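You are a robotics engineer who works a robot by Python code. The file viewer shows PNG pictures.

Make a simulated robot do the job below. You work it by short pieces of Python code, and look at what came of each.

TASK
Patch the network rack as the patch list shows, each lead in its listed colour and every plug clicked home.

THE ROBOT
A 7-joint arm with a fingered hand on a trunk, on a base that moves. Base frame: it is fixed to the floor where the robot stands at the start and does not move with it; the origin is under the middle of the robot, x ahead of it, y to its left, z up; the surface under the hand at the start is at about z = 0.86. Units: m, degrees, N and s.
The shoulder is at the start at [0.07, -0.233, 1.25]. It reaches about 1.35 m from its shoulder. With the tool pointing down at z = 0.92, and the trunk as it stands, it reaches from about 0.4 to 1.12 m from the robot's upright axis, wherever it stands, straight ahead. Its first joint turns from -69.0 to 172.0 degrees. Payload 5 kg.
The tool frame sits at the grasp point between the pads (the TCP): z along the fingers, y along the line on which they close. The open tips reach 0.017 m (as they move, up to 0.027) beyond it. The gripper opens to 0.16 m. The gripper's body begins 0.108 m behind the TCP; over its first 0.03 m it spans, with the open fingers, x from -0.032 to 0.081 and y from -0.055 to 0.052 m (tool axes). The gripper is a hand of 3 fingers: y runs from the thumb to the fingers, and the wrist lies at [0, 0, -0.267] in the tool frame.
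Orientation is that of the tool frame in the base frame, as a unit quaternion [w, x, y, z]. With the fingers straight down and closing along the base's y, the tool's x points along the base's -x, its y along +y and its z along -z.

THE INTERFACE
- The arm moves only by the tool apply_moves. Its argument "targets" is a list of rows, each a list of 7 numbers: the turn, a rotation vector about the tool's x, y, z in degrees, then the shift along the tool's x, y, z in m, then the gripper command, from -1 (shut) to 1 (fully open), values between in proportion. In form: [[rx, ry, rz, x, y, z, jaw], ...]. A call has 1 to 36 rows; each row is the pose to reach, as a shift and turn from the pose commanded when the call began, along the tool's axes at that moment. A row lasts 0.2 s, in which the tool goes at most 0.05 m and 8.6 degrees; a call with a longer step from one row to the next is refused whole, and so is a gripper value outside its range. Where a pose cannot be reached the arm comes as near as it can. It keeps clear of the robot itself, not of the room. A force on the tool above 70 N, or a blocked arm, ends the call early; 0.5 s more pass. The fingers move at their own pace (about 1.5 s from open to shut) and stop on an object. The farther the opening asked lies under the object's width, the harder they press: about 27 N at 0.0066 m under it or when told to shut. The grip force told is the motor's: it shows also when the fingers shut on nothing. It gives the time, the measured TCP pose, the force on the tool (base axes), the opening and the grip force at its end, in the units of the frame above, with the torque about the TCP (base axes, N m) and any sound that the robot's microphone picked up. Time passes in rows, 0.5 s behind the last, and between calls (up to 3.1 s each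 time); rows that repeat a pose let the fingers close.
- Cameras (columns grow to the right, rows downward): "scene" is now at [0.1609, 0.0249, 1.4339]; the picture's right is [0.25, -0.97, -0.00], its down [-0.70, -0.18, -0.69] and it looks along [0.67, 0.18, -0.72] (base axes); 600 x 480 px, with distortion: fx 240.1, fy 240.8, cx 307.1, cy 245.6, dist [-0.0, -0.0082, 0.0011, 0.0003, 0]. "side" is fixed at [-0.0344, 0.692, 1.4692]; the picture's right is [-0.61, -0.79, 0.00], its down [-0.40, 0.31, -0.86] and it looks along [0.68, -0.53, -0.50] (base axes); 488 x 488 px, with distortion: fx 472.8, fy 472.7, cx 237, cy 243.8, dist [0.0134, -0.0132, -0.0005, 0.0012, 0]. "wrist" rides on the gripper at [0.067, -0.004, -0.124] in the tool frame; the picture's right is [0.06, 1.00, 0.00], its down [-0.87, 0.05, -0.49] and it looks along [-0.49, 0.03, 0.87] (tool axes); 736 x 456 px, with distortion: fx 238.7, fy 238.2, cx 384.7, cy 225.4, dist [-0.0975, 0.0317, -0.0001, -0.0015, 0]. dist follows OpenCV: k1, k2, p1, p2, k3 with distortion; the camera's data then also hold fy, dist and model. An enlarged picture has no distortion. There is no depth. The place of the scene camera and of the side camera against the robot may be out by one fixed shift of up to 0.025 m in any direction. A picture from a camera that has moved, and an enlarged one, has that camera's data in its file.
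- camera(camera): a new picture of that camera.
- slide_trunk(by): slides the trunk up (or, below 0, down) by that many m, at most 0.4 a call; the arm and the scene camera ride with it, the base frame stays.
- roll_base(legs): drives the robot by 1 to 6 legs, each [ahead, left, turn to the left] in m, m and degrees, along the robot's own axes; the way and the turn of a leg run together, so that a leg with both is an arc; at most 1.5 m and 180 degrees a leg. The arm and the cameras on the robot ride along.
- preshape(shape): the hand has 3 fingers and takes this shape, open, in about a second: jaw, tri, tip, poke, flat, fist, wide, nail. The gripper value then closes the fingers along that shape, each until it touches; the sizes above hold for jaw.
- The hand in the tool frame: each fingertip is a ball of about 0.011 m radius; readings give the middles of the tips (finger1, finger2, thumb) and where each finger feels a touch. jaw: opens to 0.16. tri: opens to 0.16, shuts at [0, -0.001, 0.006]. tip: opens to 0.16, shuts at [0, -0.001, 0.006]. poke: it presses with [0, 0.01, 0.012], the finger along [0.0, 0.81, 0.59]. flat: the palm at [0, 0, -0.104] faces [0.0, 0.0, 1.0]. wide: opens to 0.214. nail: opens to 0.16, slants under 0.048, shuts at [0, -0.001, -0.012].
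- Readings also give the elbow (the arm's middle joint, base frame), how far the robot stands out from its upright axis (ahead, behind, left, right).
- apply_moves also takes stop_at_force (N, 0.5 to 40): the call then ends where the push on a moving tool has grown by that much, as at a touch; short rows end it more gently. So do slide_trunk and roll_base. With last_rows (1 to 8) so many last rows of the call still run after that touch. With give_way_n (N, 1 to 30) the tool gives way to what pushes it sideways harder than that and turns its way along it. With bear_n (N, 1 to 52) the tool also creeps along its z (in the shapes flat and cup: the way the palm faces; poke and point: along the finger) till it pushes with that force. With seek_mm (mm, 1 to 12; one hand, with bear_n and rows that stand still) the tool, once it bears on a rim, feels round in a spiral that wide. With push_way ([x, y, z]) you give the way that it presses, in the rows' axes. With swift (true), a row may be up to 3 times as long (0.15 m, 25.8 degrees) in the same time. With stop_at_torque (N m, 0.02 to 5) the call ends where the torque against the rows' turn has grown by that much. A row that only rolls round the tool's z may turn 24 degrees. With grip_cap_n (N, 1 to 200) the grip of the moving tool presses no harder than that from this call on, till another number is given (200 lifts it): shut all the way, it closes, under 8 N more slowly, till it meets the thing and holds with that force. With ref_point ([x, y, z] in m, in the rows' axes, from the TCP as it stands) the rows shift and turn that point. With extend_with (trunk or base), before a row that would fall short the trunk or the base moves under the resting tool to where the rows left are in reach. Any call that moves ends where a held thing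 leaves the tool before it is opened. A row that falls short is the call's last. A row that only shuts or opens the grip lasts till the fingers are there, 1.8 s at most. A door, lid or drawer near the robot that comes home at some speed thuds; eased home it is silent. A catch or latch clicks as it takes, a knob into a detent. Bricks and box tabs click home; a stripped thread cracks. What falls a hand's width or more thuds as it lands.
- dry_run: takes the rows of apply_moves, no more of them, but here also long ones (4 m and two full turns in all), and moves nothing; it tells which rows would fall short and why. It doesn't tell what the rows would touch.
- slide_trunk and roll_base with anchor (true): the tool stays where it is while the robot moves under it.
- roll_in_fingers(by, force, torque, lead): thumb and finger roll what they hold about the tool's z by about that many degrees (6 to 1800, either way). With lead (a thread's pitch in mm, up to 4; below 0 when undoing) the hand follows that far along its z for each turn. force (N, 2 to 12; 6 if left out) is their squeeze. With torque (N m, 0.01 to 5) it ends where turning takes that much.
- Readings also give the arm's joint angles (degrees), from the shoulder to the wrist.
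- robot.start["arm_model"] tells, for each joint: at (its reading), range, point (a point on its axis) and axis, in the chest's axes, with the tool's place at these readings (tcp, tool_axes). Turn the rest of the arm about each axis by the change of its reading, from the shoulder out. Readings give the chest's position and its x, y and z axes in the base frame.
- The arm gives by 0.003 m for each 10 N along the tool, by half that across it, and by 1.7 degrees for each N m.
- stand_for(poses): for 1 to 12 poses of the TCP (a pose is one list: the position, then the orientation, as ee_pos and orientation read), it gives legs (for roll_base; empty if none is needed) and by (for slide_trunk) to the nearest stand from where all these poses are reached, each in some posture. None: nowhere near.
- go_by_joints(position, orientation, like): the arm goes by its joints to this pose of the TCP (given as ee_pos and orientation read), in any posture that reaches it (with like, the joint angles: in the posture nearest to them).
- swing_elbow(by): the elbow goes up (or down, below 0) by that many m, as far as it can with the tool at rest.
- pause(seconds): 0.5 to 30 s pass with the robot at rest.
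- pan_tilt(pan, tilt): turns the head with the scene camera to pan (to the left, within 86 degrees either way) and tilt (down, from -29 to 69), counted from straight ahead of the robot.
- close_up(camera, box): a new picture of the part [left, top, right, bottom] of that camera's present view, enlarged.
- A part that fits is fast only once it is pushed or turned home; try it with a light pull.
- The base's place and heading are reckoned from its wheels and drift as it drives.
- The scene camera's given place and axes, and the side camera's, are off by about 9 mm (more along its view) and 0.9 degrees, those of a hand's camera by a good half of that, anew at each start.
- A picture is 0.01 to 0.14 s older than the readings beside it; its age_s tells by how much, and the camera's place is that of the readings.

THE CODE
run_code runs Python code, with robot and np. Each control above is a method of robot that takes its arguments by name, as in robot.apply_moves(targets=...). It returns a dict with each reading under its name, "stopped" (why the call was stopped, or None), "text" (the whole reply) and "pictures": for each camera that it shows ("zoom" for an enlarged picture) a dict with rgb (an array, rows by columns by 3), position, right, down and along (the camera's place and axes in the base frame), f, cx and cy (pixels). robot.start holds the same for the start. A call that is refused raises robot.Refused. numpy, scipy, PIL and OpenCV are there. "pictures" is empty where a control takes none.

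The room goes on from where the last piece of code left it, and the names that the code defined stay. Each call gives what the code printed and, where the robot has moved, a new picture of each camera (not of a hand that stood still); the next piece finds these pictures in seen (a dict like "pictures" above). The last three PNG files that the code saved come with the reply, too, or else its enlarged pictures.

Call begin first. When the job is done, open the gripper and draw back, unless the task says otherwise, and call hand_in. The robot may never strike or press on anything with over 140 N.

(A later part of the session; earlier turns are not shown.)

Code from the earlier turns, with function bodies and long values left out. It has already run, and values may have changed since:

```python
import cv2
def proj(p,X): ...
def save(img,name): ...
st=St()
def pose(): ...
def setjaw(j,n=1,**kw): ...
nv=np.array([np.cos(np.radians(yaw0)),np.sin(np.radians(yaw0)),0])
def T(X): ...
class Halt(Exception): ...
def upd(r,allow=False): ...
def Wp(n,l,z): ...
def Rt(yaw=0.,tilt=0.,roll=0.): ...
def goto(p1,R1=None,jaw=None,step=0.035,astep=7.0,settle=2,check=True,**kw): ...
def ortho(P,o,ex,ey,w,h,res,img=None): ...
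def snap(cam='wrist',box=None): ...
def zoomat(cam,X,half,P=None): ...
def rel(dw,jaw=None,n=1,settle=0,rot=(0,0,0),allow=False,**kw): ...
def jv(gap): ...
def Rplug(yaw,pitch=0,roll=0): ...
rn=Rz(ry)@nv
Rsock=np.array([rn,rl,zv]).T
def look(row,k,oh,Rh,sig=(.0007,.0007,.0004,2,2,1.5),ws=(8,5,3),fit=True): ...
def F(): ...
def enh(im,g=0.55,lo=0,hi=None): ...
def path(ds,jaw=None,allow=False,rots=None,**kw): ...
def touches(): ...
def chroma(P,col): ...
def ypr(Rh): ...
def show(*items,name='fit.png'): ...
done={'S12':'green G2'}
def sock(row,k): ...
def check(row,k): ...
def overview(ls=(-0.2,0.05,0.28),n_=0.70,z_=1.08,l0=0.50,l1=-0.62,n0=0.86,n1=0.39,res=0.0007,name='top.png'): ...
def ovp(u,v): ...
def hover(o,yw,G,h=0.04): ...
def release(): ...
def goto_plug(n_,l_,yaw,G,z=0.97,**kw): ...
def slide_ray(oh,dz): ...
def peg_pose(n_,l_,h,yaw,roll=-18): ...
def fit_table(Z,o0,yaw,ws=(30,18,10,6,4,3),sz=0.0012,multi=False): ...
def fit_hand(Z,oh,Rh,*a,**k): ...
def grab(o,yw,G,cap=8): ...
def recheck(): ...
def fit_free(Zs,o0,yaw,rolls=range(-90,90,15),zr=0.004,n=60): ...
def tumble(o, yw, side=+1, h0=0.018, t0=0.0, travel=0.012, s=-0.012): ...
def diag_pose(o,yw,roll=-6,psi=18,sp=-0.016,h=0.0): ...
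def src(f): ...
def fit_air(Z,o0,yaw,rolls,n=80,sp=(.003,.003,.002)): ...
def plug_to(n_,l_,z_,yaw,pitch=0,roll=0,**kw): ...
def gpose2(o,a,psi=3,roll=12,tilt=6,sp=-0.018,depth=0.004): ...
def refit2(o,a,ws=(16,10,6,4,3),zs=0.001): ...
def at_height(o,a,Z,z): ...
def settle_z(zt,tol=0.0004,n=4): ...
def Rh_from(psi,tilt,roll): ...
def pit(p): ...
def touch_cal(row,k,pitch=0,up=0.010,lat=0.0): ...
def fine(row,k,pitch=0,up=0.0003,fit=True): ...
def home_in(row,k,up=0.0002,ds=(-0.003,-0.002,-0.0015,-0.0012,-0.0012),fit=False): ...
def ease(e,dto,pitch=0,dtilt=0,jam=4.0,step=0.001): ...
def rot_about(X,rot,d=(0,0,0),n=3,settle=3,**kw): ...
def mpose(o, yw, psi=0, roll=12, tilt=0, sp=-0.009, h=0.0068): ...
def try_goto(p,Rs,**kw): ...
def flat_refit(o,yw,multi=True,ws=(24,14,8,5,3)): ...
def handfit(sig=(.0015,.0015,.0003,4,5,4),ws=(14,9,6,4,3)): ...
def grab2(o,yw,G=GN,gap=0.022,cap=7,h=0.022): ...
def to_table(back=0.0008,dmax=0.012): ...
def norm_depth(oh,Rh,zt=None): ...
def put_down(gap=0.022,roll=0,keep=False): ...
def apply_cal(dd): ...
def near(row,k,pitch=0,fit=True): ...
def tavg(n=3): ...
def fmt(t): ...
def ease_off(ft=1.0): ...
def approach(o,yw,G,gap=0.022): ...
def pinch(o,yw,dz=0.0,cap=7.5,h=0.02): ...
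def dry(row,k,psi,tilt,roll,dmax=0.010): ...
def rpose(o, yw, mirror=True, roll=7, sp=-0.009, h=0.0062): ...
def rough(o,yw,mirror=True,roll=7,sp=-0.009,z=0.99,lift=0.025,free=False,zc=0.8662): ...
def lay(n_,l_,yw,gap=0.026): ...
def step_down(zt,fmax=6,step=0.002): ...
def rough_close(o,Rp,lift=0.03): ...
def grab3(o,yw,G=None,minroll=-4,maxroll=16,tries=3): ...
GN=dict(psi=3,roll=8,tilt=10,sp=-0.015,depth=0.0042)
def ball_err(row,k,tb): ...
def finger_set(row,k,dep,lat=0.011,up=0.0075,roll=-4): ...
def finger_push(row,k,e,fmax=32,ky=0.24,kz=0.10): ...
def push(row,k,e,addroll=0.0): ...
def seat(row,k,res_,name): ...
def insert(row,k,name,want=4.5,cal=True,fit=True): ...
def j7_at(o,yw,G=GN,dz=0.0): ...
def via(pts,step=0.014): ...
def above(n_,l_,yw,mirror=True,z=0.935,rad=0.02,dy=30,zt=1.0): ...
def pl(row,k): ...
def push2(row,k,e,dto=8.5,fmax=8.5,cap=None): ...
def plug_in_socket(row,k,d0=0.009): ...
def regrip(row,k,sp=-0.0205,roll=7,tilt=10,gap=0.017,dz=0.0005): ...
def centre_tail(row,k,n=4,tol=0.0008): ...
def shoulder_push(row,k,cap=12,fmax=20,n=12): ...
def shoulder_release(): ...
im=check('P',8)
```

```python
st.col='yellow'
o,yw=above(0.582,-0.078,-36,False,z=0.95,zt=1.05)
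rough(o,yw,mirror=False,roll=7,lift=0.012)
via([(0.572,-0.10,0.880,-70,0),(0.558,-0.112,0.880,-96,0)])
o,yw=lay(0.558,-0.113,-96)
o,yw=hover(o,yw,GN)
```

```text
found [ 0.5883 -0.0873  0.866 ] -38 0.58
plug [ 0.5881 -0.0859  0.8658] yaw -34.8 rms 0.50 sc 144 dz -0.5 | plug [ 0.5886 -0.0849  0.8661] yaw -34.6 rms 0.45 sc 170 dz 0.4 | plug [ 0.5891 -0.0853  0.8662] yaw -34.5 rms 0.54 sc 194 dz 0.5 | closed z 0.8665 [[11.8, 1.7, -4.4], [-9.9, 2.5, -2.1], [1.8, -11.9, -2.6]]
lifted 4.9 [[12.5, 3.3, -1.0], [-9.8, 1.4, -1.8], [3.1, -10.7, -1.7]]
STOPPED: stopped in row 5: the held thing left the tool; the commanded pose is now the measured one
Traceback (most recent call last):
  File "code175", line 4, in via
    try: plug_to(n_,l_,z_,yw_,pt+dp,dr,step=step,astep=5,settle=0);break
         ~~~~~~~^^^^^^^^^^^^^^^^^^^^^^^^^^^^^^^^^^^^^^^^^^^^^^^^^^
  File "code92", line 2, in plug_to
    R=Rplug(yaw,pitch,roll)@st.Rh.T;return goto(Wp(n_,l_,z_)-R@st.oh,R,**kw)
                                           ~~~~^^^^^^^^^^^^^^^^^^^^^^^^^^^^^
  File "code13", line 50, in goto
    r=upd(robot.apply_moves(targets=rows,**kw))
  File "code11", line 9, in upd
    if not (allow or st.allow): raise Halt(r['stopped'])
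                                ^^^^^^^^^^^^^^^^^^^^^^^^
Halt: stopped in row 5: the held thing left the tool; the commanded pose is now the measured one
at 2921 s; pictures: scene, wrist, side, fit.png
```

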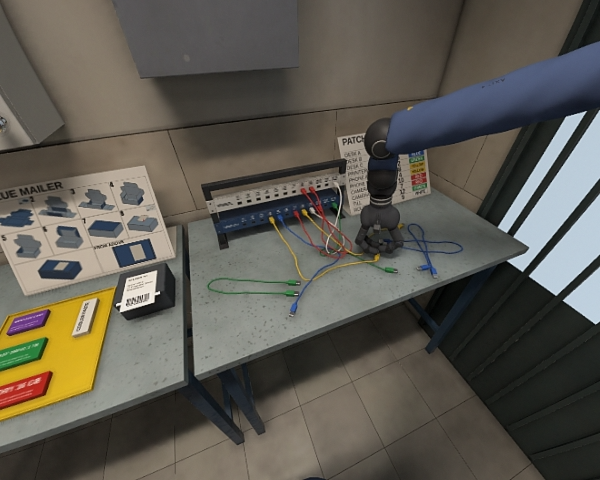

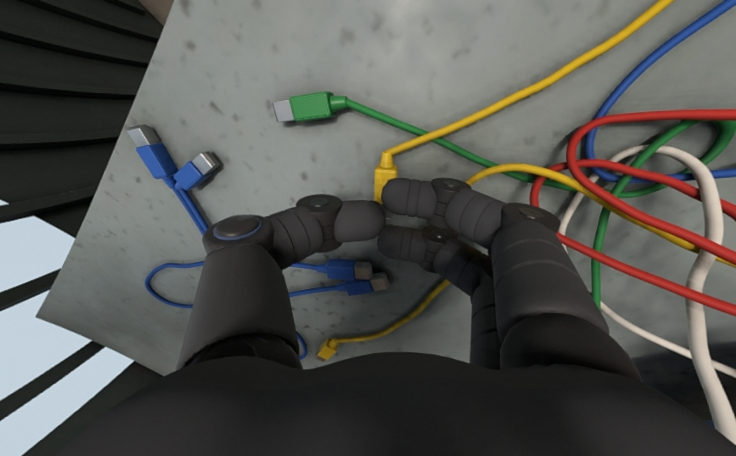

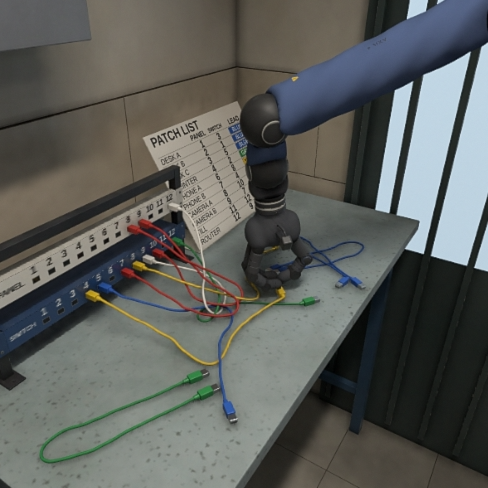

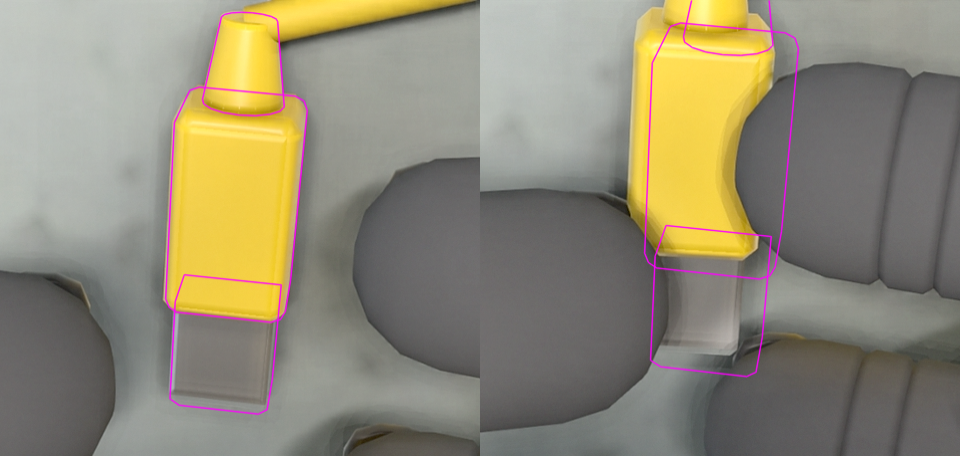

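```python
rel([0,0,0.04],n=3,jaw=jv(0.03))
o,yw=above(0.58,-0.08,-40,True,z=0.95,zt=1.0)
rough(o,yw,mirror=True,roll=7,lift=0.012)
via([(0.572,-0.10,0.880,-70,0),(0.558,-0.112,0.880,-96,0)])
o,yw=lay(0.558,-0.113,-96)
o,yw=goto_plug(0.559,-0.101,-96,GN,rad=0.015,dy=24)
```

```text
found [ 0.5822 -0.0905  0.866 ] -46 0.58
plug [ 0.5828 -0.0903  0.8659] yaw -43.0 rms 0.58 sc 128 dz -0.4 | plug [ 0.5816 -0.0891  0.866 ] yaw -43.0 rms 0.78 sc 148 dz 0.0 | plug [ 0.5816 -0.0882  0.866 ] yaw -43.1 rms 0.63 sc 185 dz -0.1 | closed z 0.8644 [[13.4, 6.0, -5.2], [-11.6, 4.4, -6.0], [-1.1, -7.5, -5.0]]
lifted 4.6 [[12.8, 6.0, -1.2], [-11.0, 3.6, -5.3], [-6.3, -9.9, -2.3]]
[[13.2, 6.1, -2.5], [-11.4, 5.2, -5.6], [-5.1, -9.0, -1.7]] [ 0.2  0.  -0.2]
STOPPED: stopped in row 7: the force on the tool changed by as much as was asked; the commanded pose now lies on the row's line, as far along as the tool got
laid [ 0.5567 -0.1138  0.8683]
found [ 0.5566 -0.1169  0.866 ] -104 0.63
plug [ 0.5587 -0.1152  0.8667] yaw -101.4 rms 0.56 sc 159 dz 1.8 |
at 2972 s; pictures: scene, wrist, side, fit.png
```

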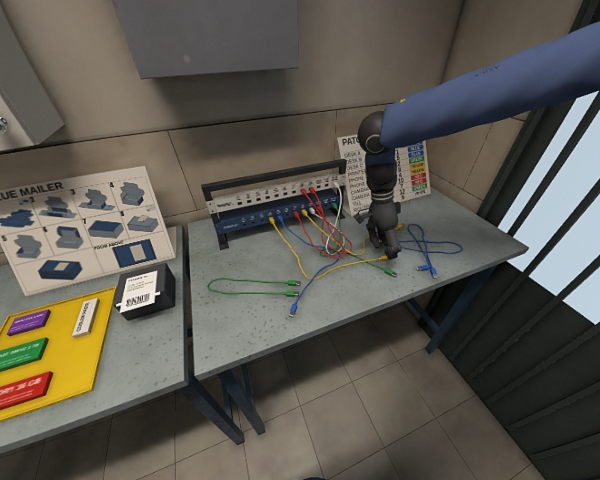

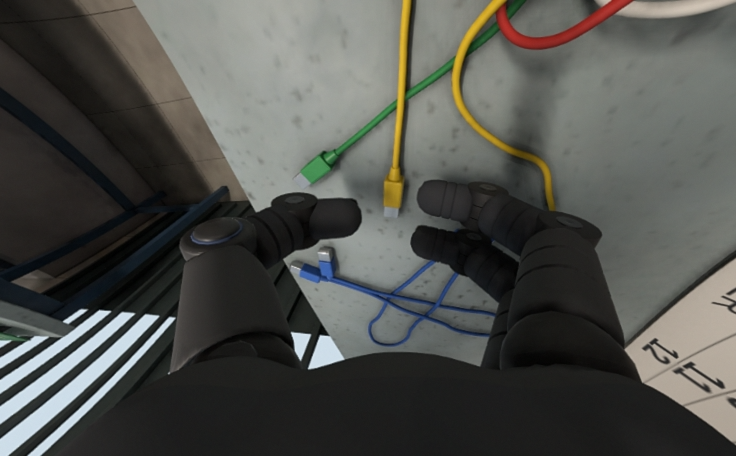

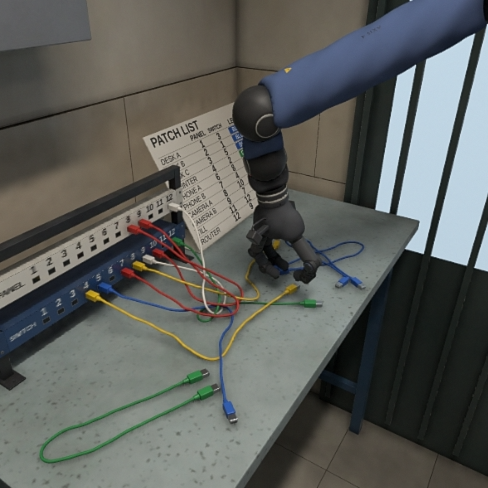

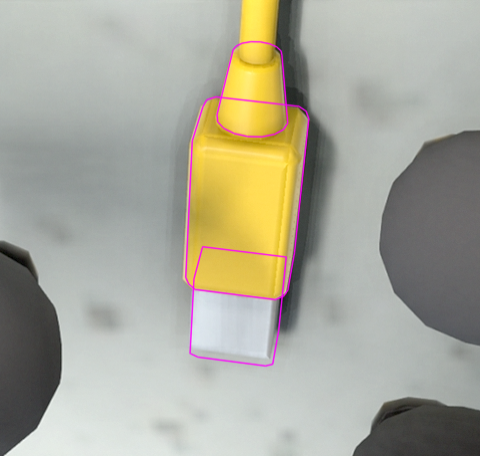

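```python
ok=grab3(o,yw,minroll=-3,maxroll=10);print(ok)
```

```text
plug [ 0.5595 -0.115   0.8662] yaw -101.4 rms 0.73 sc 167 dz 0.5 |  err [ -0.   -0.9 -10.4]
plug [ 0.5594 -0.1147  0.8665] yaw -101.4 rms 0.72 sc 166 dz 1.2 |  err [ 1.5  0.7 -2. ]
plug [ 0.5578 -0.1157  0.8664] yaw -101.3 rms 0.72 sc 170 dz 1.1 |  err [-0.9 -0.8  0.5]
STOPPED: stopped in row 5: the force on the tool changed by as much as was asked; the commanded pose now lies on the row's line, as far along as the tool got
table f 0.7 z 0.8646 [True, False, False]
 closed [[9.0, 4.2, -1.9], [-11.0, 6.3, -3.4], [0.4, -7.0, -7.8]]
in hand d mm [ 0.3  2.3 -0.2] ypr [-3.5 -0.6 -3.2] rms 0.47 score 76 sd [0.2 0.  0.3 0.2 0.7 0.9]
oh [-22.3  -0.9   3.3] [ 5.8 11.2  4.9]
 lifted 7.8 [[9.2, 4.3, -2.4], [-9.9, 5.8, -2.0], [-3.8, -6.9, -4.4]]
in hand d mm [0.5 0.3 0.1] ypr [-1.  -2.3 -6. ] rms 0.39 score 83 sd [0.1 0.  0.3 0.2 0.3 0.7]
oh [-21.4  -1.1   4. ] psi,tilt,roll [ 5.4 14.1 -1.1] 7.8 [[-31.9, 2.2, -1.1], [-13.6, 5.3, 3.1], [-18.5, -8.1, 3.3]]
== try 0 bad [ 5.4 14.1 -1.1]
down [ 0.5595 -0.1185  0.8682]
plug [ 0.5602 -0.1166  0.8663] yaw -104.5 rms 0.72 sc 165 dz 0.7 |  err [  0.2  -2.2 -10.1]
plug [ 0.5604 -0.1158  0.8667] yaw -104.7 rms 0.74 sc 170 dz 1.7 |  err [ 0.3  0.8 -1.7]
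STOPPED: stopped in row 7: the force on the tool changed by as much as was asked; the commanded pose now lies on the row's line, as far along as the tool got
table f 0.5 z 0.8662 [False, False, False]
 closed [[9.2, 3.8, -2.1], [-9.2, 6.1, -1.9], [-2.0, -8.2, -4.9]]
 closed [[9.5, 3.9, -2.1], [-8.8, 5.7, -2.0], [0.3, -7.1, -5.6]]
 closed [[9.8, 3.7, -3.7], [-10.4, 5.7, -4.2], [-0.4, -6.9, -8.0]]
in hand d mm [ 2.   0.5 -0.1] ypr [-4.5 -0.7 -2.6] rms 0.49 score 87 sd [0.2 0.  0.3 0.2 0.7 0.6]
oh [-20.8  -0.7   1.9] [ 6.9 11.1  5.6]
 lifted 7.4 [[8.8, 5.0, -1.8], [-10.2, 6.7, -1.8], [-3.5, -7.1, -4.2]]
in hand d mm [ 1.   0.2 -0. ] ypr [ 0.2 -2.1 -7.5] rms 0.37 score 82 sd [0.1 0.  0.3 0.2 0.3 0.7]
oh [-20.3  -0.6   3.6] psi,tilt,roll [ 5.  13.9 -1.8] 7.4 [[-29.6, 2.3, -1.4], [-11.9, 5.8, 2.6], [-17.0, -7.8, 3.3]]
== try 1 bad [ 5.  13.9 -1.8]
STOPPED: stopped in row 8: the force on the tool changed by as much as was asked; the commanded pose now lies on the row's line, as far along as the tool got
down [ 0.5612 -0.1156  0.8659]
plug [ 0.5623 -0.1147  0.8665] yaw -107.1 rms 0.72 sc 164 dz 1.3 |  err [  1.9  -0.6 -11.6]
plug [ 0.5613 -0.1157  0.8661] yaw -108.2 rms 0.74 sc 173 dz 0.2 |  err [-0.9  1.1  0.4]
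STOPPED: stopped in row 6: the force on the tool changed by as much as was asked; the commanded pose now lies on the row's line, as far along as the tool got
table f 0.2 z 0.8662 [False, False, False]
 closed [[9.2, 3.9, -2.3], [-8.9, 6.4, -2.1], [-2.2, -8.0, -4.0]]
 closed [[9.0, 5.0, -2.3], [-10.3, 6.4, -1.7], [-0.2, -6.8, -7.1]]
in hand d mm [ 0.9  0.7 -0.1] ypr [-2.7 -0.9 -1.4] rms 0.58 score 75 sd [0.2 0.  0.3 0.2 0.7 0.7]
oh [-20.6  -0.7   3.2] [ 6.6 11.2  6.8]
 lifted 7.4 [[8.8, 5.2, -1.8], [-10.3, 5.9, -1.9], [-3.6, -7.3, -3.9]]
in hand d mm [0.2 0.  0.1] ypr [-1.  -1.8 -4. ] rms 0.39 score 79 sd [0.1 0.  0.3 0.2 0.5 0.6]
oh [-20.   -1.    3.6] psi,tilt,roll [ 6.8 13.4  3. ] 7.4 [[-29.1, 3.2, -1.6], [-11.5, 5.3, 3.3], [-16.7, -8.4, 3.1]]
== try 2 bad [ 6.8 13.4  3. ]
False
at 3062 s; pictures: scene, wrist, side, fit.png
```

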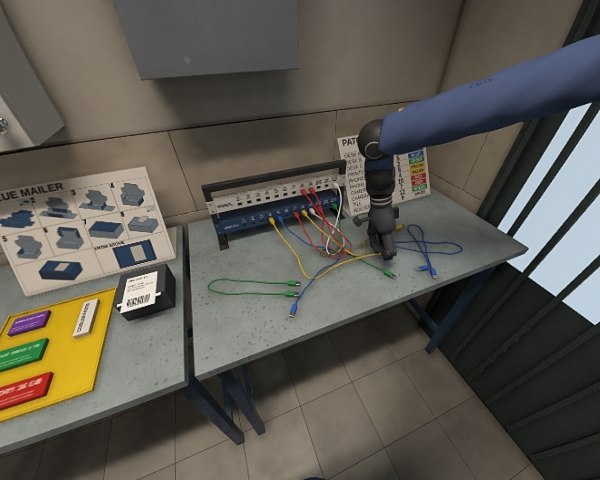

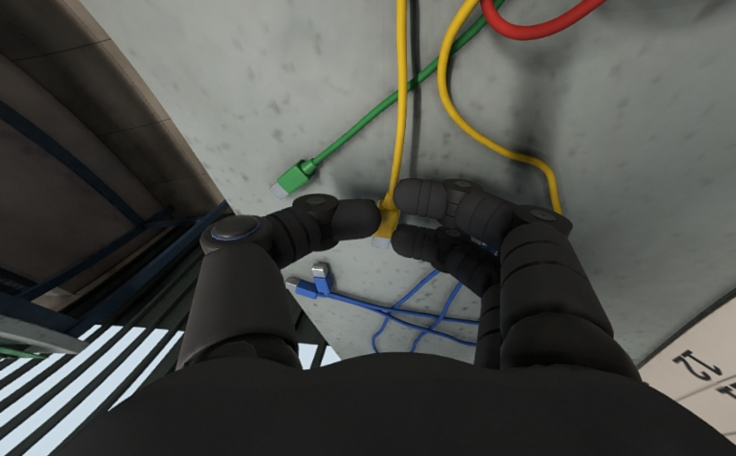

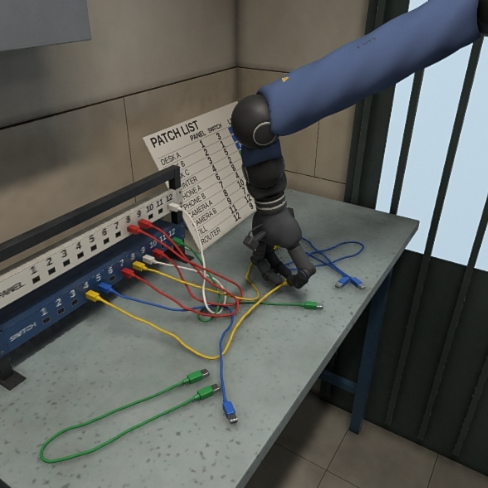

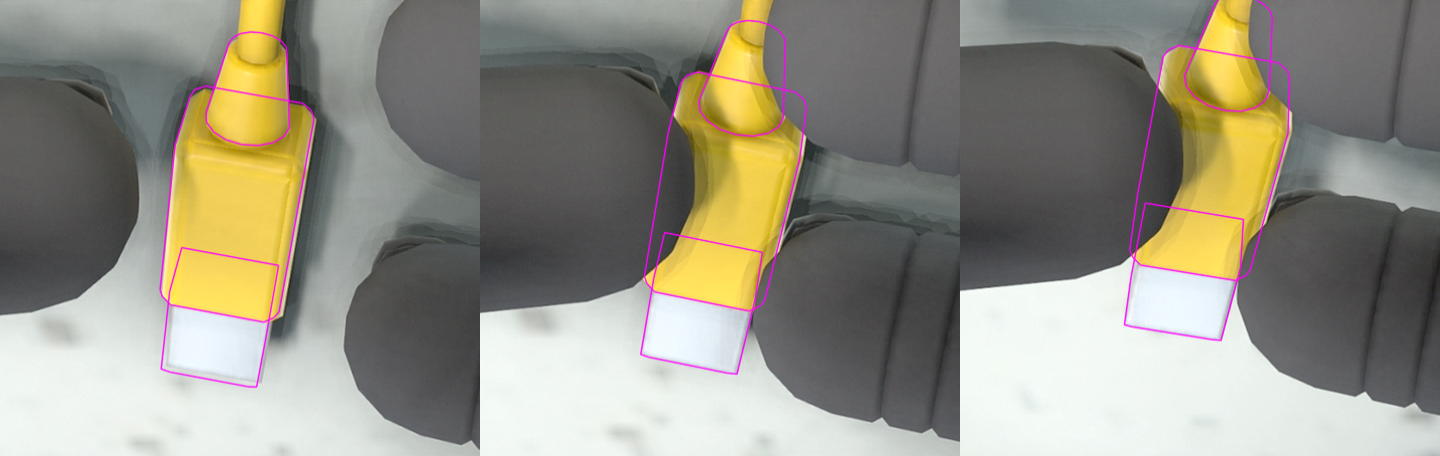

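```python
via([(0.57,-0.09,0.91,-85,0),(0.59,-0.05,0.95,-60,0)]);im0=handfit()
show(im0)
```

```text
[[9.5, 4.4, -2.1], [-9.9, 5.6, -2.4], [-4.5, -6.8, -4.1]] [ 0.3 -0.3  0. ]
in hand d mm [-0.1  0.1  0.1] ypr [ 0.1 -0.3 -1. ] rms 0.54 score 93 sd [0.1 0.  0.3 0.1 0.3 0.6]
oh [-20.1  -0.9   3.6] psi,tilt,roll [ 6.4 13.9  2. ] 7.3 [[-30.5, 2.1, -1.7], [-12.0, 5.4, 3.2], [-16.3, -7.5, 4.0]]
at 3067 s; pictures: scene, wrist, side, fit.png
```

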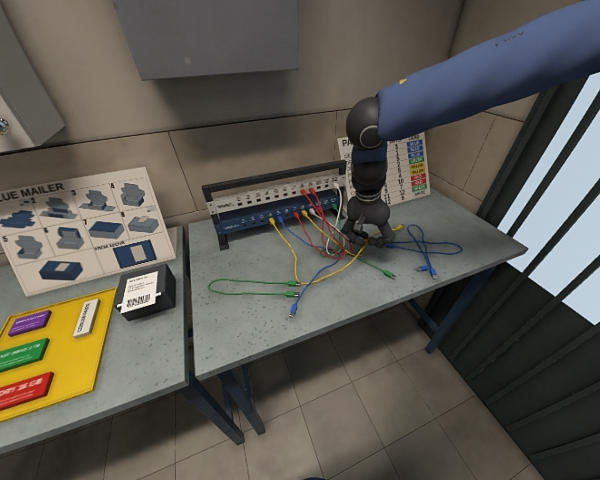

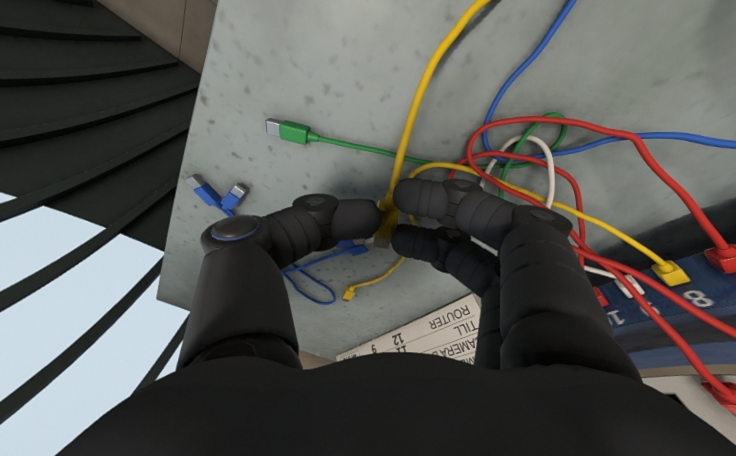

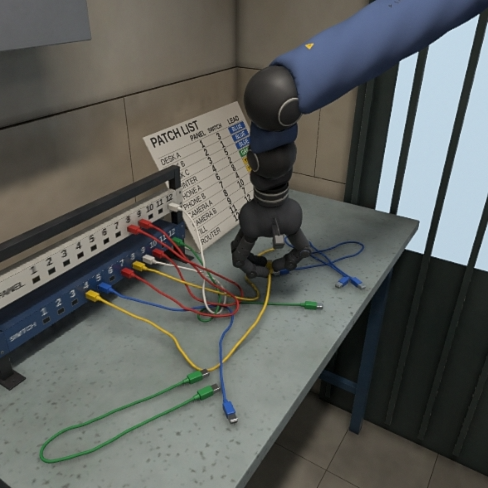

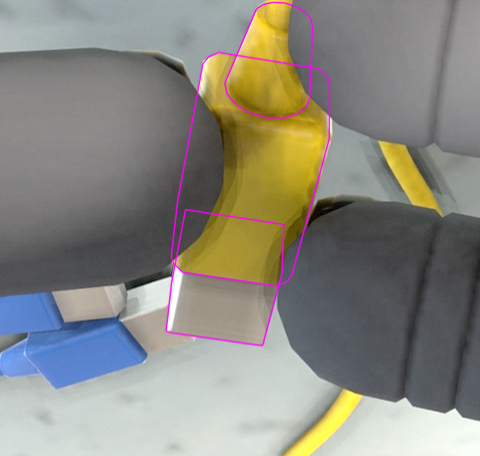

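```python
import io,contextlib
CC=np.array([-0.0076,-0.0011,-0.002])
def start_in(row,k,want=2.5,fit=True,cal=True):
    im0=handfit();a=ypr(st.Rh);show(im0)
    if touches()[0] is None or a[1]<5 or (want>0 and a[2]<-5): raise Halt('pinch has changed')
    with contextlib.redirect_stdout(io.StringIO()):
        if cal: apply_cal(touch_cal(row,k,0,up=0.0,lat=0.0154) if row=='P' else touch_cal(row,k,0,up=0.010))
        e=near(row,k,fit=fit)
    print('e',(e*1000).round(1),st.a.round(1),fmt(touches()));show(im0,st.im2)
    if abs(e[1])>0.0011 or abs(e[2])>0.0012 or abs(st.a).max()>3.5: raise Halt('not centred')
    res_=push(row,k,e,addroll=min(3.0,max(0,want-ypr(st.Rh)[2])));st.res=res_
    _,_,e,a,im=look(row,k,st.oh,st.Rh,fit=False);st.im2=enh(im[:,:736],0.7);show(im0,st.im2);st.e=e
    if res_=='jam' or e[0]<0.0058: raise Halt('not deep enough')
    return res_
def let_go():
    rel(Rsock@[-0.0005,0,0],n=1,settle=1);setjaw(jv(0.013),n=2,grip_cap_n=5);upd(robot.pause(seconds=0.6))
    path([Rsock@[-0.002*i,0,0.0012*i] for i in(1,2,3,4,5,6,7,7,7)]);setjaw(jv(0.018),n=2);upd(robot.pause(seconds=0.6))
def shoulder(row,k,name,roll=6,zc=-0.0045):
    with contextlib.redirect_stdout(io.StringIO()): oh_,Rh_,dep,im0=plug_in_socket(row,k)
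    tl=st.tail.copy();print('tail',(tl*1000).round(1),'dep %.1f'%(dep*1000));show(im0)
    if not(-0.0335<tl[0]<-0.0255): raise Halt('odd depth')
    X=np.array([tl[0]-0.0003,tl[1]+0.0008,zc]);R=Rsock@Rplug(0).T@Rt(4,6,roll)
    goto(sock(row,k)+Rsock@(X+[-0.007,0,0.015])-R@CC,R,jaw=jv(0.015),step=0.008,astep=4,settle=3,stop_at_force=4,grip_cap_n=5);upd(robot.pause(seconds=0.6))
    for off in([-0.005,0,0.008],[-0.003,0,0.003],[0,0,0],[0,0,0],[0,0,0]):
        e=ball_err(row,k,CC);d=X+off-e
        if not any(off) and abs(d).max()<0.0009: break
        rel(Rsock@d*0.85,n=4,settle=3,stop_at_force=4);upd(robot.pause(seconds=0.5));f=F()
        if np.linalg.norm(f)>3.5: break
    e=ball_err(row,k,CC);print('want',(X*1000).round(1),'at',(e*1000).round(1),F(),fmt(touches()))
    if abs(e-X).max()>0.0022: raise Halt('not in place')
    setjaw(-1,n=1,grip_cap_n=6);upd(robot.pause(seconds=1.5));print('closed',F(),fmt(touches()))
    for i in range(4):
        with contextlib.redirect_stdout(io.StringIO()): oh_,Rh_,dep,im1=plug_in_socket(row,k)
        t=st.tail;f=F();e=ball_err(row,k,CC);print('  tail',(t*1000).round(1),'c',(e*1000).round(1),f,fmt(touches()))
        d=np.array([0,np.clip(-t[1]*0.8,-.0018,.0018),np.clip((-0.0028-e[2])*0.8,-.0015,.0015)])
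        if abs(f[1])>1.8 and f[1]*d[1]<0: d[1]=0
        if abs(f[2])>1.3 and f[2]*d[2]<0: d[2]=0
        if abs(d[1])<0.0007 and abs(d[2])<0.0007: break
        rel(Rsock@d,n=3,settle=3);upd(robot.pause(seconds=0.5))
    show(im0,im1);t=touches()
    if t[1] is None or t[2] is None or t[2][0]>-0.003 or t[2][2]>-0.003: raise Halt('thumb not on shoulder')
    return shoulder_end(row,k,name,[im0,im1])
def shoulder_end(row,k,name,ims=[]):
    sn=shoulder_push(row,k,cap=10,fmax=22,n=14)
    if not sn: show(*ims,enh(zoomat('wrist',sock(row,k)-rn*0.015,62)['rgb'],0.7));raise Halt('no snap')
    shoulder_release();im=check(row,k);show(*ims,im);done[row+str(k)]=name;print('OK',list(done))
via([(0.63,0.02,1.0,-35,0),(0.69,0.09,1.03,-12,0),(0.73,0.107,1.035,0,0),(0.776,pl('P',7)[1],1.030,0,0)])
start_in('P',7)
```

```text
[[9.2, 5.2, -2.2], [-10.0, 5.4, -2.5], [-3.3, -7.1, -4.4]] [-0.1  0.1 -0.3]
in hand d mm [-0.   0.1 -0. ] ypr [-0.1  0.2 -0.9] rms 0.55 score 100 sd [0.2 0.  0.3 0.1 0.3 0.6]
oh [-20.2  -0.9   3.6] psi,tilt,roll [ 6.3 13.8  1.1] 7.8 [[-30.4, 2.8, -1.5], [-11.9, 5.1, 3.4], [-17.5, -8.1, 3.9]]
e [-1.7  0.3 -0.2] [-0.1  0.3 -0.9] [[8.8, 3.7, -2.0], [-10.5, 5.7, -2.4], [-2.3, -6.5, -4.6]]
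STOPPED: stopped in row 4: the held thing left the tool; the commanded pose is now the measured one
Traceback (most recent call last):
  File "code167", line 7, in push
    p,R=pose();r=rot_about(p+R@(st.oh-0.012*st.Rh[:,0]),-rn*dr,Rsock@[0.0011,np.clip(f[1]*0.0001,-.0003,.0003),np.clip(f[2]*0.0001,-.0003,.0003)],n=2,settle=2,**kw);cum+=1.1
                 ~~~~~~~~~^^^^^^^^^^^^^^^^^^^^^^^^^^^^^^^^^^^^^^^^^^^^^^^^^^^^^^^^^^^^^^^^^^^^^^^^^^^^^^^^^^^^^^^^^^^^^^^^^^^^^^^^^^^^^^^^^^^^^^^^^^^^^^^^^^^^^^^^^^
  File "code114", line 3, in rot_about
    return rel(sh+np.array(d),rot=rot,n=n,settle=settle,**kw)
  File "code20", line 5, in rel
    return upd(robot.apply_moves(targets=[[*map(float,rv*f),*map(float,d*f),float(jaw)] for f in fr],**kw),allow=allow or 'stop_at_force' in kw)
  File "code11", line 9, in upd
    if not (allow or st.allow): raise Halt(r['stopped'])
                                ^^^^^^^^^^^^^^^^^^^^^^^^
Halt: stopped in row 4: the held thing left the tool; the commanded pose is now the measured one
at 3114 s; pictures: scene, wrist, side, fit.png
```

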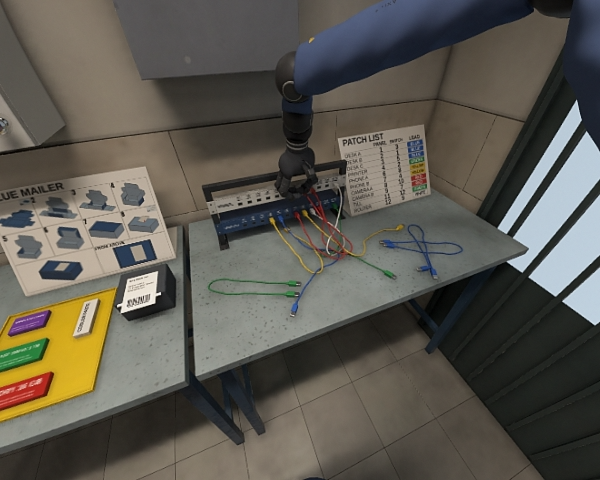

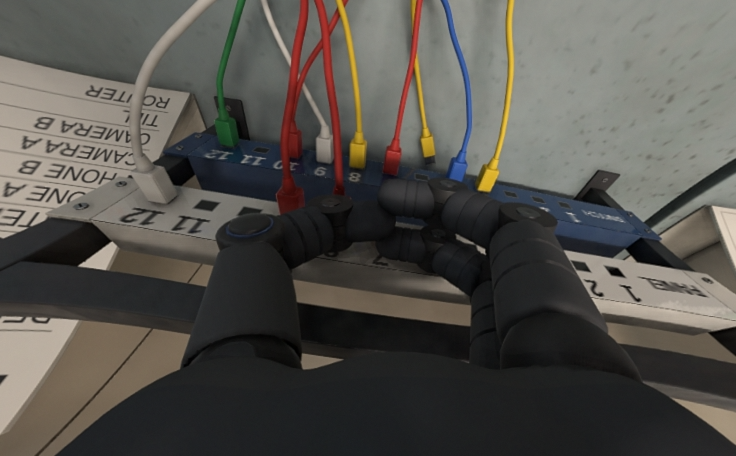

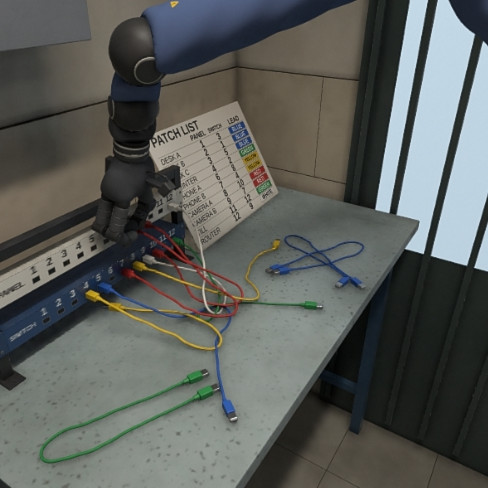

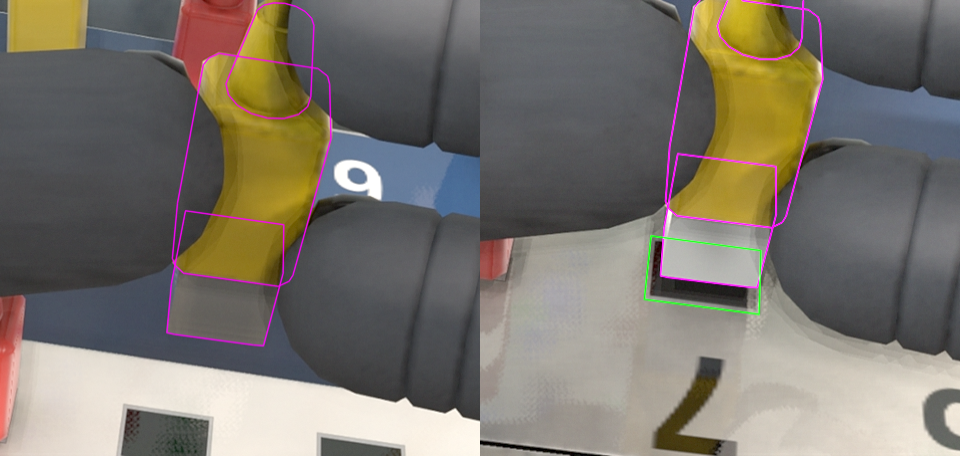

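```python
print(st.r['text'][:600])
rel(-nv*0.03+np.array([0,0,0.02]),n=4);rel(-nv*0.03+np.array([0,0,0.04]),n=3)
overview(ls=(0.14,),n_=0.70,z_=1.08,l0=0.40,l1=-0.14,n0=0.86,n1=0.45,res=0.0005)
Z=snap('side',[70,240,270,440]);save(enh(Z['rgb'],0.8),'s.png')
```

```text
clock: 3113.9
ee_pos: [0.7356, 0.3685, 1.0127]
orientation: [0.122, -0.215, 0.969, -0.002]
force: [0.1, -0.1, 0.2]
mean force: [-1.27, -0.08, -0.03]
moment: [-0.03, -0.03, 0.0]
finger_gap: 0.0
gripper_force: 15.8
shape: nail
fingertips: [[0.0151, 0.0022, -0.0139], [-0.0153, 0.0045, -0.0141], [-0.0003, -0.0069, -0.0148]]
joint angles: [121.5, 20.4, -126.4, 93.9, -57.6, 14.5, 53.0]
elbow: [0.4101, 0.0219, 1.5107]
joints allow a turn about the tool's z of: [130.0, -230.0]
trunk travel left (down, up): [-0.637, 0.303]
robot x, y, heading: [-0.1614, 0.372, 5.2]
stands out: [0.924, 0.28, 0.28, 0.501
at 3121 s; pictures: scene, wrist, side, top.png, s.png
```

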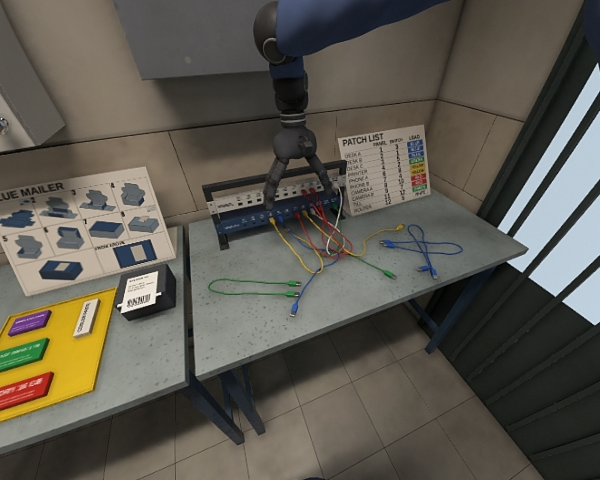

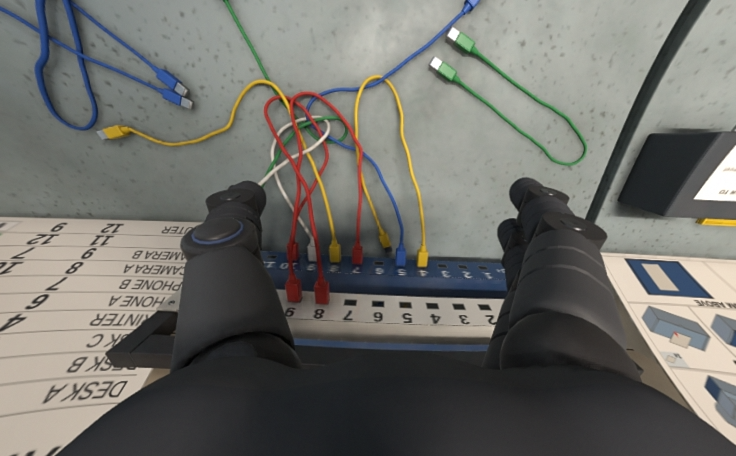

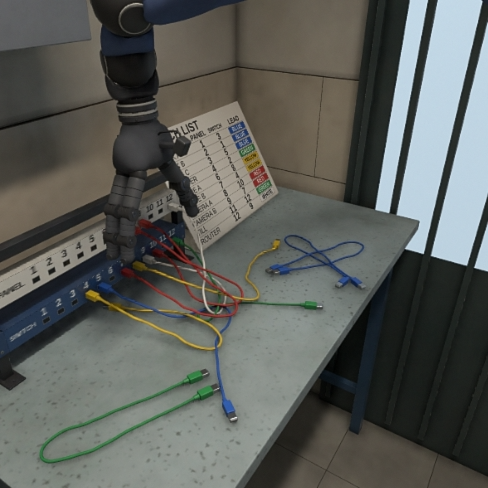

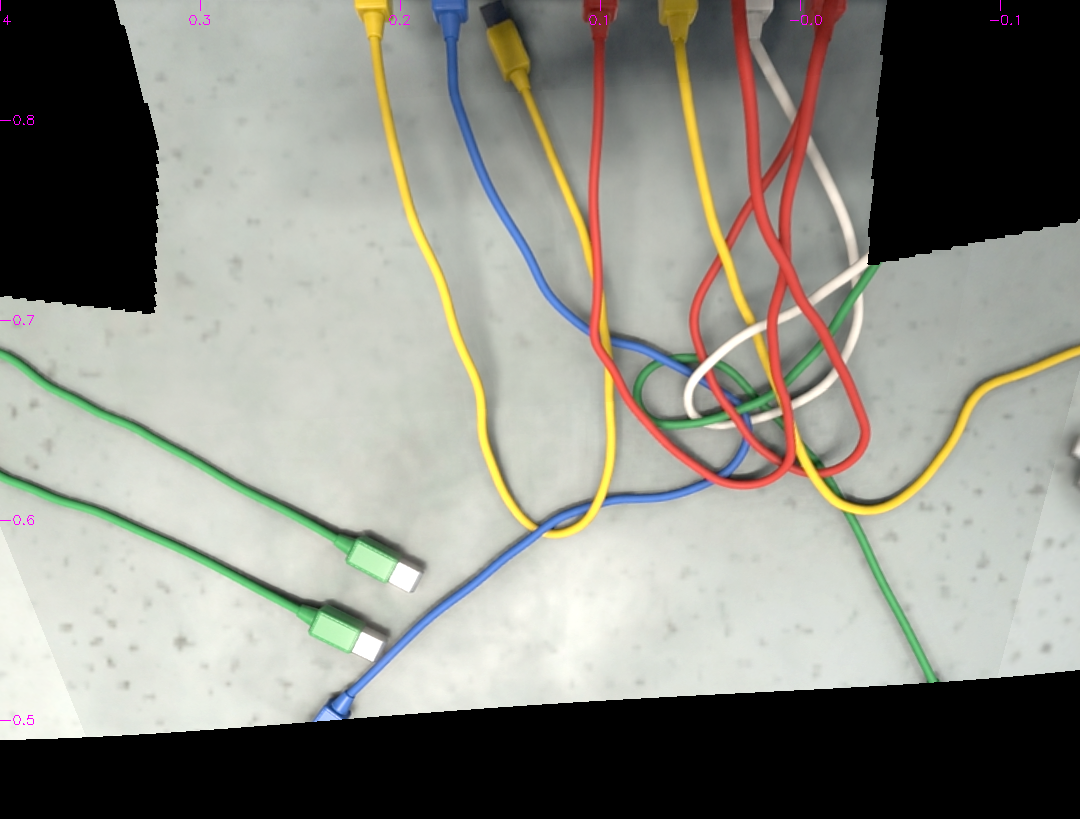

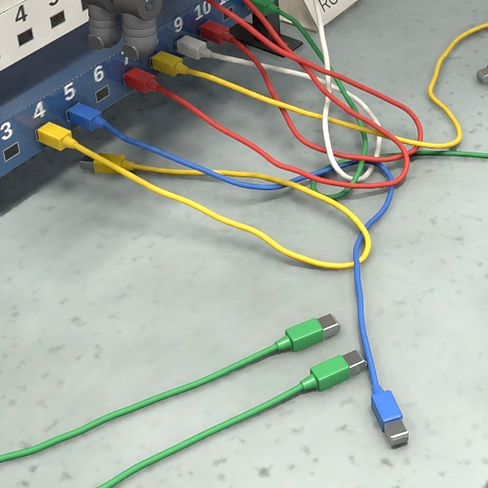

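```python
def cord_at(n_,l_,col,dl=0.035,z=0.99,zr=(0.861,0.905),yaw=0,w=0.02):
    # cord running roughly along heading yaw: lateral place and height from two wrist views
    a=Rplug(yaw)[:,0];b=Rplug(yaw)[:,1];X0=Wp(n_,l_,0.87);Zs=[]
    for s in(-1,1):
        goto(np.array([*(X0+a*0.045+b*s*dl)[:2],z]),Rt(yaw,0),jaw=jv(0.07),settle=3);upd(robot.pause(seconds=0.7));Zs.append(zoomat('wrist',X0,80))
    best=None;ys=np.arange(-w,w,0.0004)
    for zz in np.arange(*zr,0.001):
        sc=np.ones(len(ys))
        for Z in Zs:
            C=ortho(Z,np.array([*(X0-b*w+a*0.004)[:2],zz]),b,-a,len(ys),20,0.0004,img=chroma(Z,col).astype(np.float32)).mean(0);sc*=np.clip(np.convolve(C,np.ones(9)/9,'same'),0,1)
        j=np.argmax(sc)
        if best is None or sc[j]>best[0]: best=(sc[j],zz,ys[j])
    X=np.array([*(X0+b*best[2])[:2],best[1]]);ims=[]
    for Z in Zs:
        im=enh(Z['rgb'],0.7);u=proj(Z,X);cv2.circle(im,tuple(np.round(np.ravel(u)[:2]).astype(int).tolist()),6,(255,0,255),1);ims.append(im)
    show(*ims);print('cord',T(X),'%.2f'%best[0]);return X
Xc=cord_at(0.642,0.099,'yellow',z=1.0)
```

```text
cord [0.642  0.0966 0.874 ] 1.00
at 3126 s; pictures: scene, wrist, side, fit.png
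```

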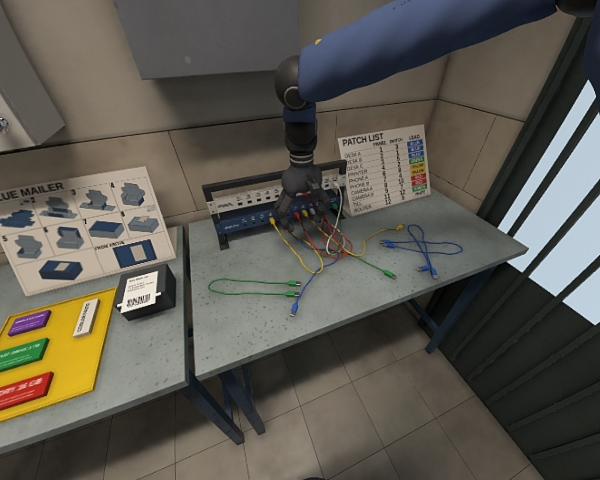

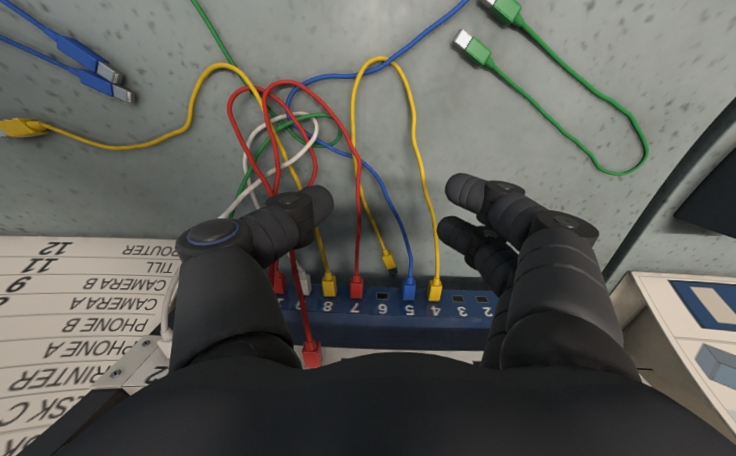

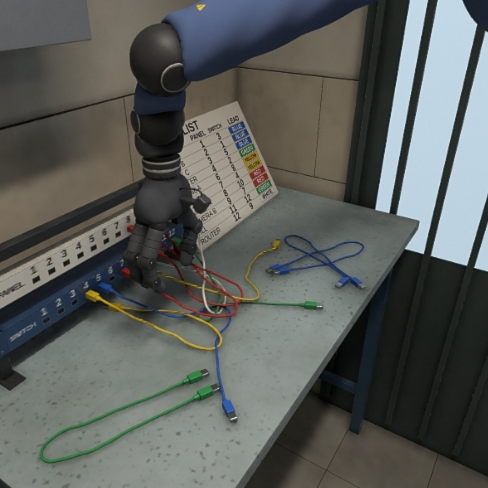

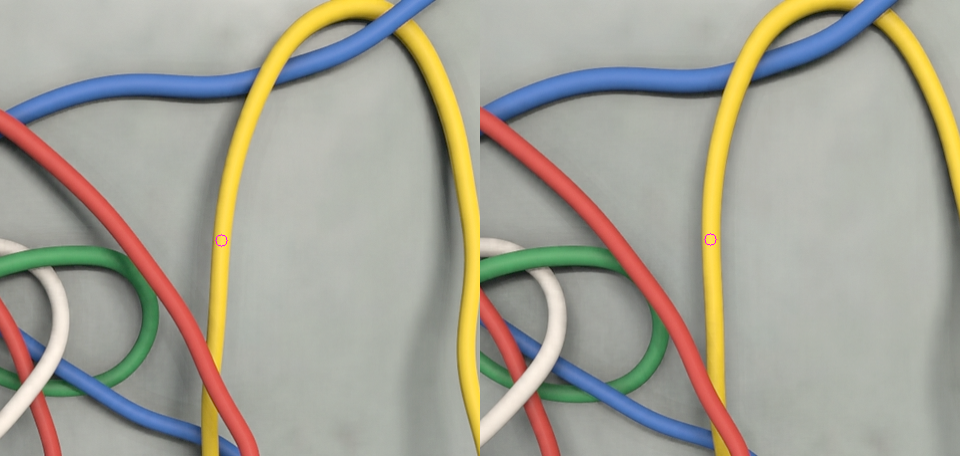

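```python
R=Rt(0,0,4);X=Wp(0.636,0.0975,0.8675)
goto(X+[0,0,0.06],R,jaw=jv(0.013),settle=2,grip_cap_n=5);goto(X+[0,0,0.02],R,step=0.012,settle=3,stop_at_force=4);upd(robot.pause(seconds=0.5))
ima=enh(zoomat('wrist',X,62)['rgb'],0.7)
step_down(0.8675,fmax=4)
imb=enh(zoomat('wrist',X,62)['rgb'],0.7)
setjaw(-1,n=1,grip_cap_n=6);upd(robot.pause(seconds=1.5));print(fmt(touches()),st.r['gripper_force'])
rel([0,0,0.015],n=4,allow=True);upd(robot.pause(seconds=0.5));print(fmt(touches()),F())
show(ima,imb,enh(zoomat('wrist',pose()[0],62)['rgb'],0.7))
```

```text
0.8871:[0.1, -0.2, 0.4] 0.8846:[-0.2, -0.1, -0.4] 0.8839:[-0.0, -0.0, -0.2] 0.8805:[0.0, -0.0, -0.2] 0.8792:[0.4, -0.2, 0.1] 0.8769:[0.2, -0.1, 0.0] 0.8740:[0.3, -0.1, -0.1] 0.8727:[-0.0, 0.1, 0.2] 0.8712:[0.2, -0.3, -0.5] 0.8696:[0.0, 0.2, 0.0] 0.8667:[0.1, 0.2, -0.1] [None, None, None]
[None, None, None] 6.6
[None, None, None] [ 0.3  0.3 -0.3]
at 3145 s; pictures: scene, wrist, side, fit.png
```

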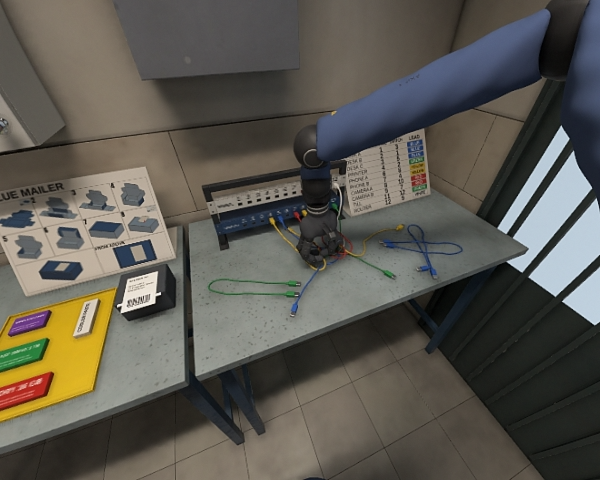

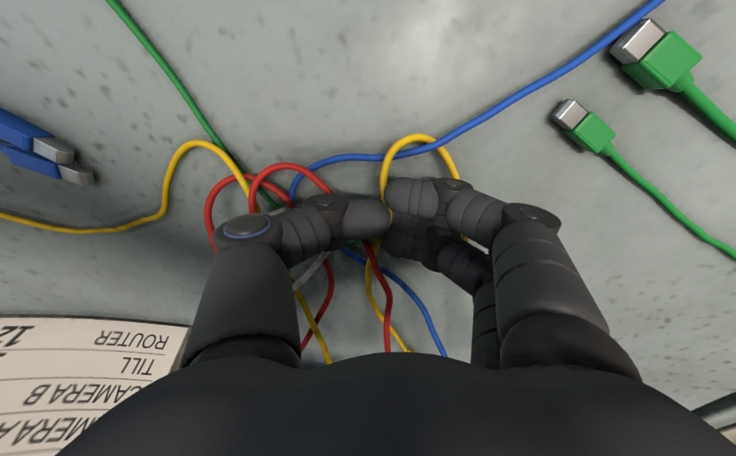

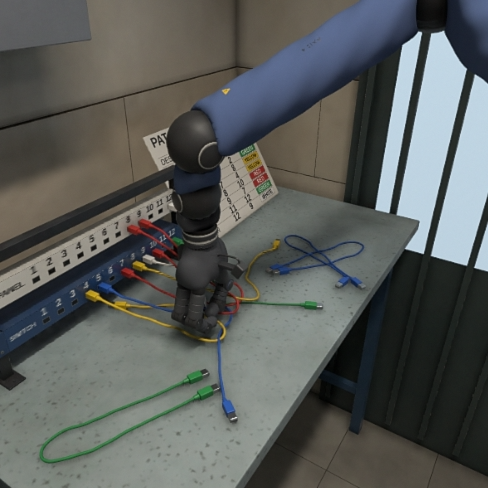

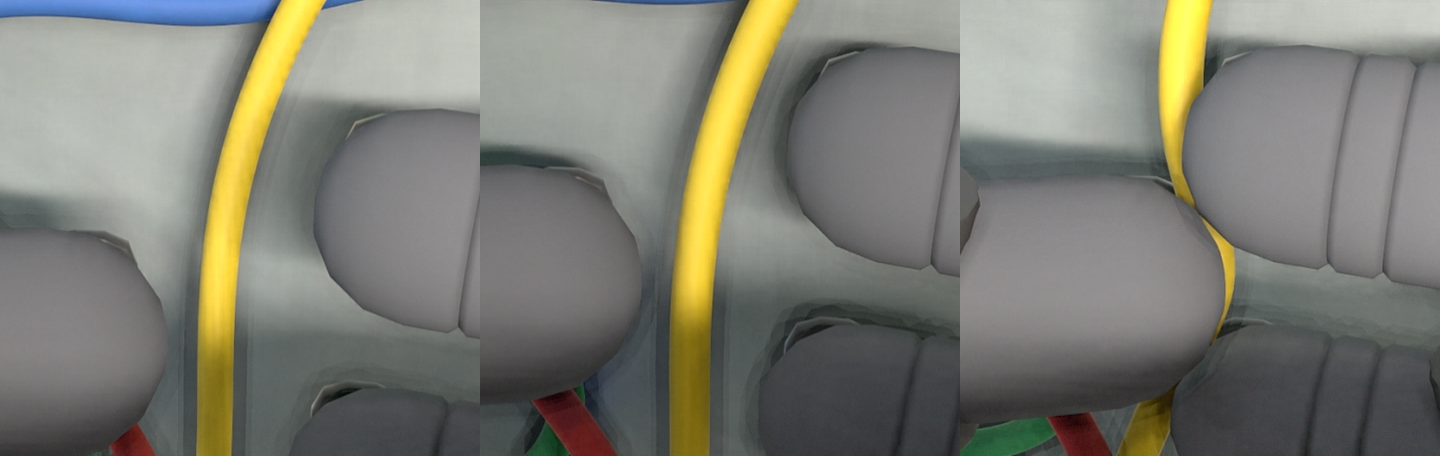

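```python
goto(Wp(0.60,0.105,0.90),Rt(0,0,4),step=0.008,settle=0);goto(Wp(0.545,0.115,0.905),Rt(0,0,4),step=0.008,settle=3,stop_at_force=4);upd(robot.pause(seconds=0.5));print(F(),fmt(touches()))
Z=snap('side',[70,250,270,450]);show(enh(Z['rgb'],0.8))
```

```text
STOPPED: stopped in row 7: the force on the tool changed by as much as was asked; the commanded pose now lies on the row's line, as far along as the tool got
Traceback (most recent call last):
  File "code221", line 1, in <module>
    goto(Wp(0.60,0.105,0.90),Rt(0,0,4),step=0.008,settle=0);goto(Wp(0.545,0.115,0.905),Rt(0,0,4),step=0.008,settle=3,stop_at_force=4);upd(robot.pause(seconds=0.5));print(F(),fmt(touches()))
                                                            ~~~~^^^^^^^^^^^^^^^^^^^^^^^^^^^^^^^^^^^^^^^^^^^^^^^^^^^^^^^^^^^^^^^^^^^^^
  File "code13", line 50, in goto
    r=upd(robot.apply_moves(targets=rows,**kw))
  File "code11", line 9, in upd
    if not (allow or st.allow): raise Halt(r['stopped'])
                                ^^^^^^^^^^^^^^^^^^^^^^^^
Halt: stopped in row 7: the force on the tool changed by as much as was asked; the commanded pose now lies on the row's line, as far along as the tool got
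at 3150 s; pictures: scene, wrist, side
```

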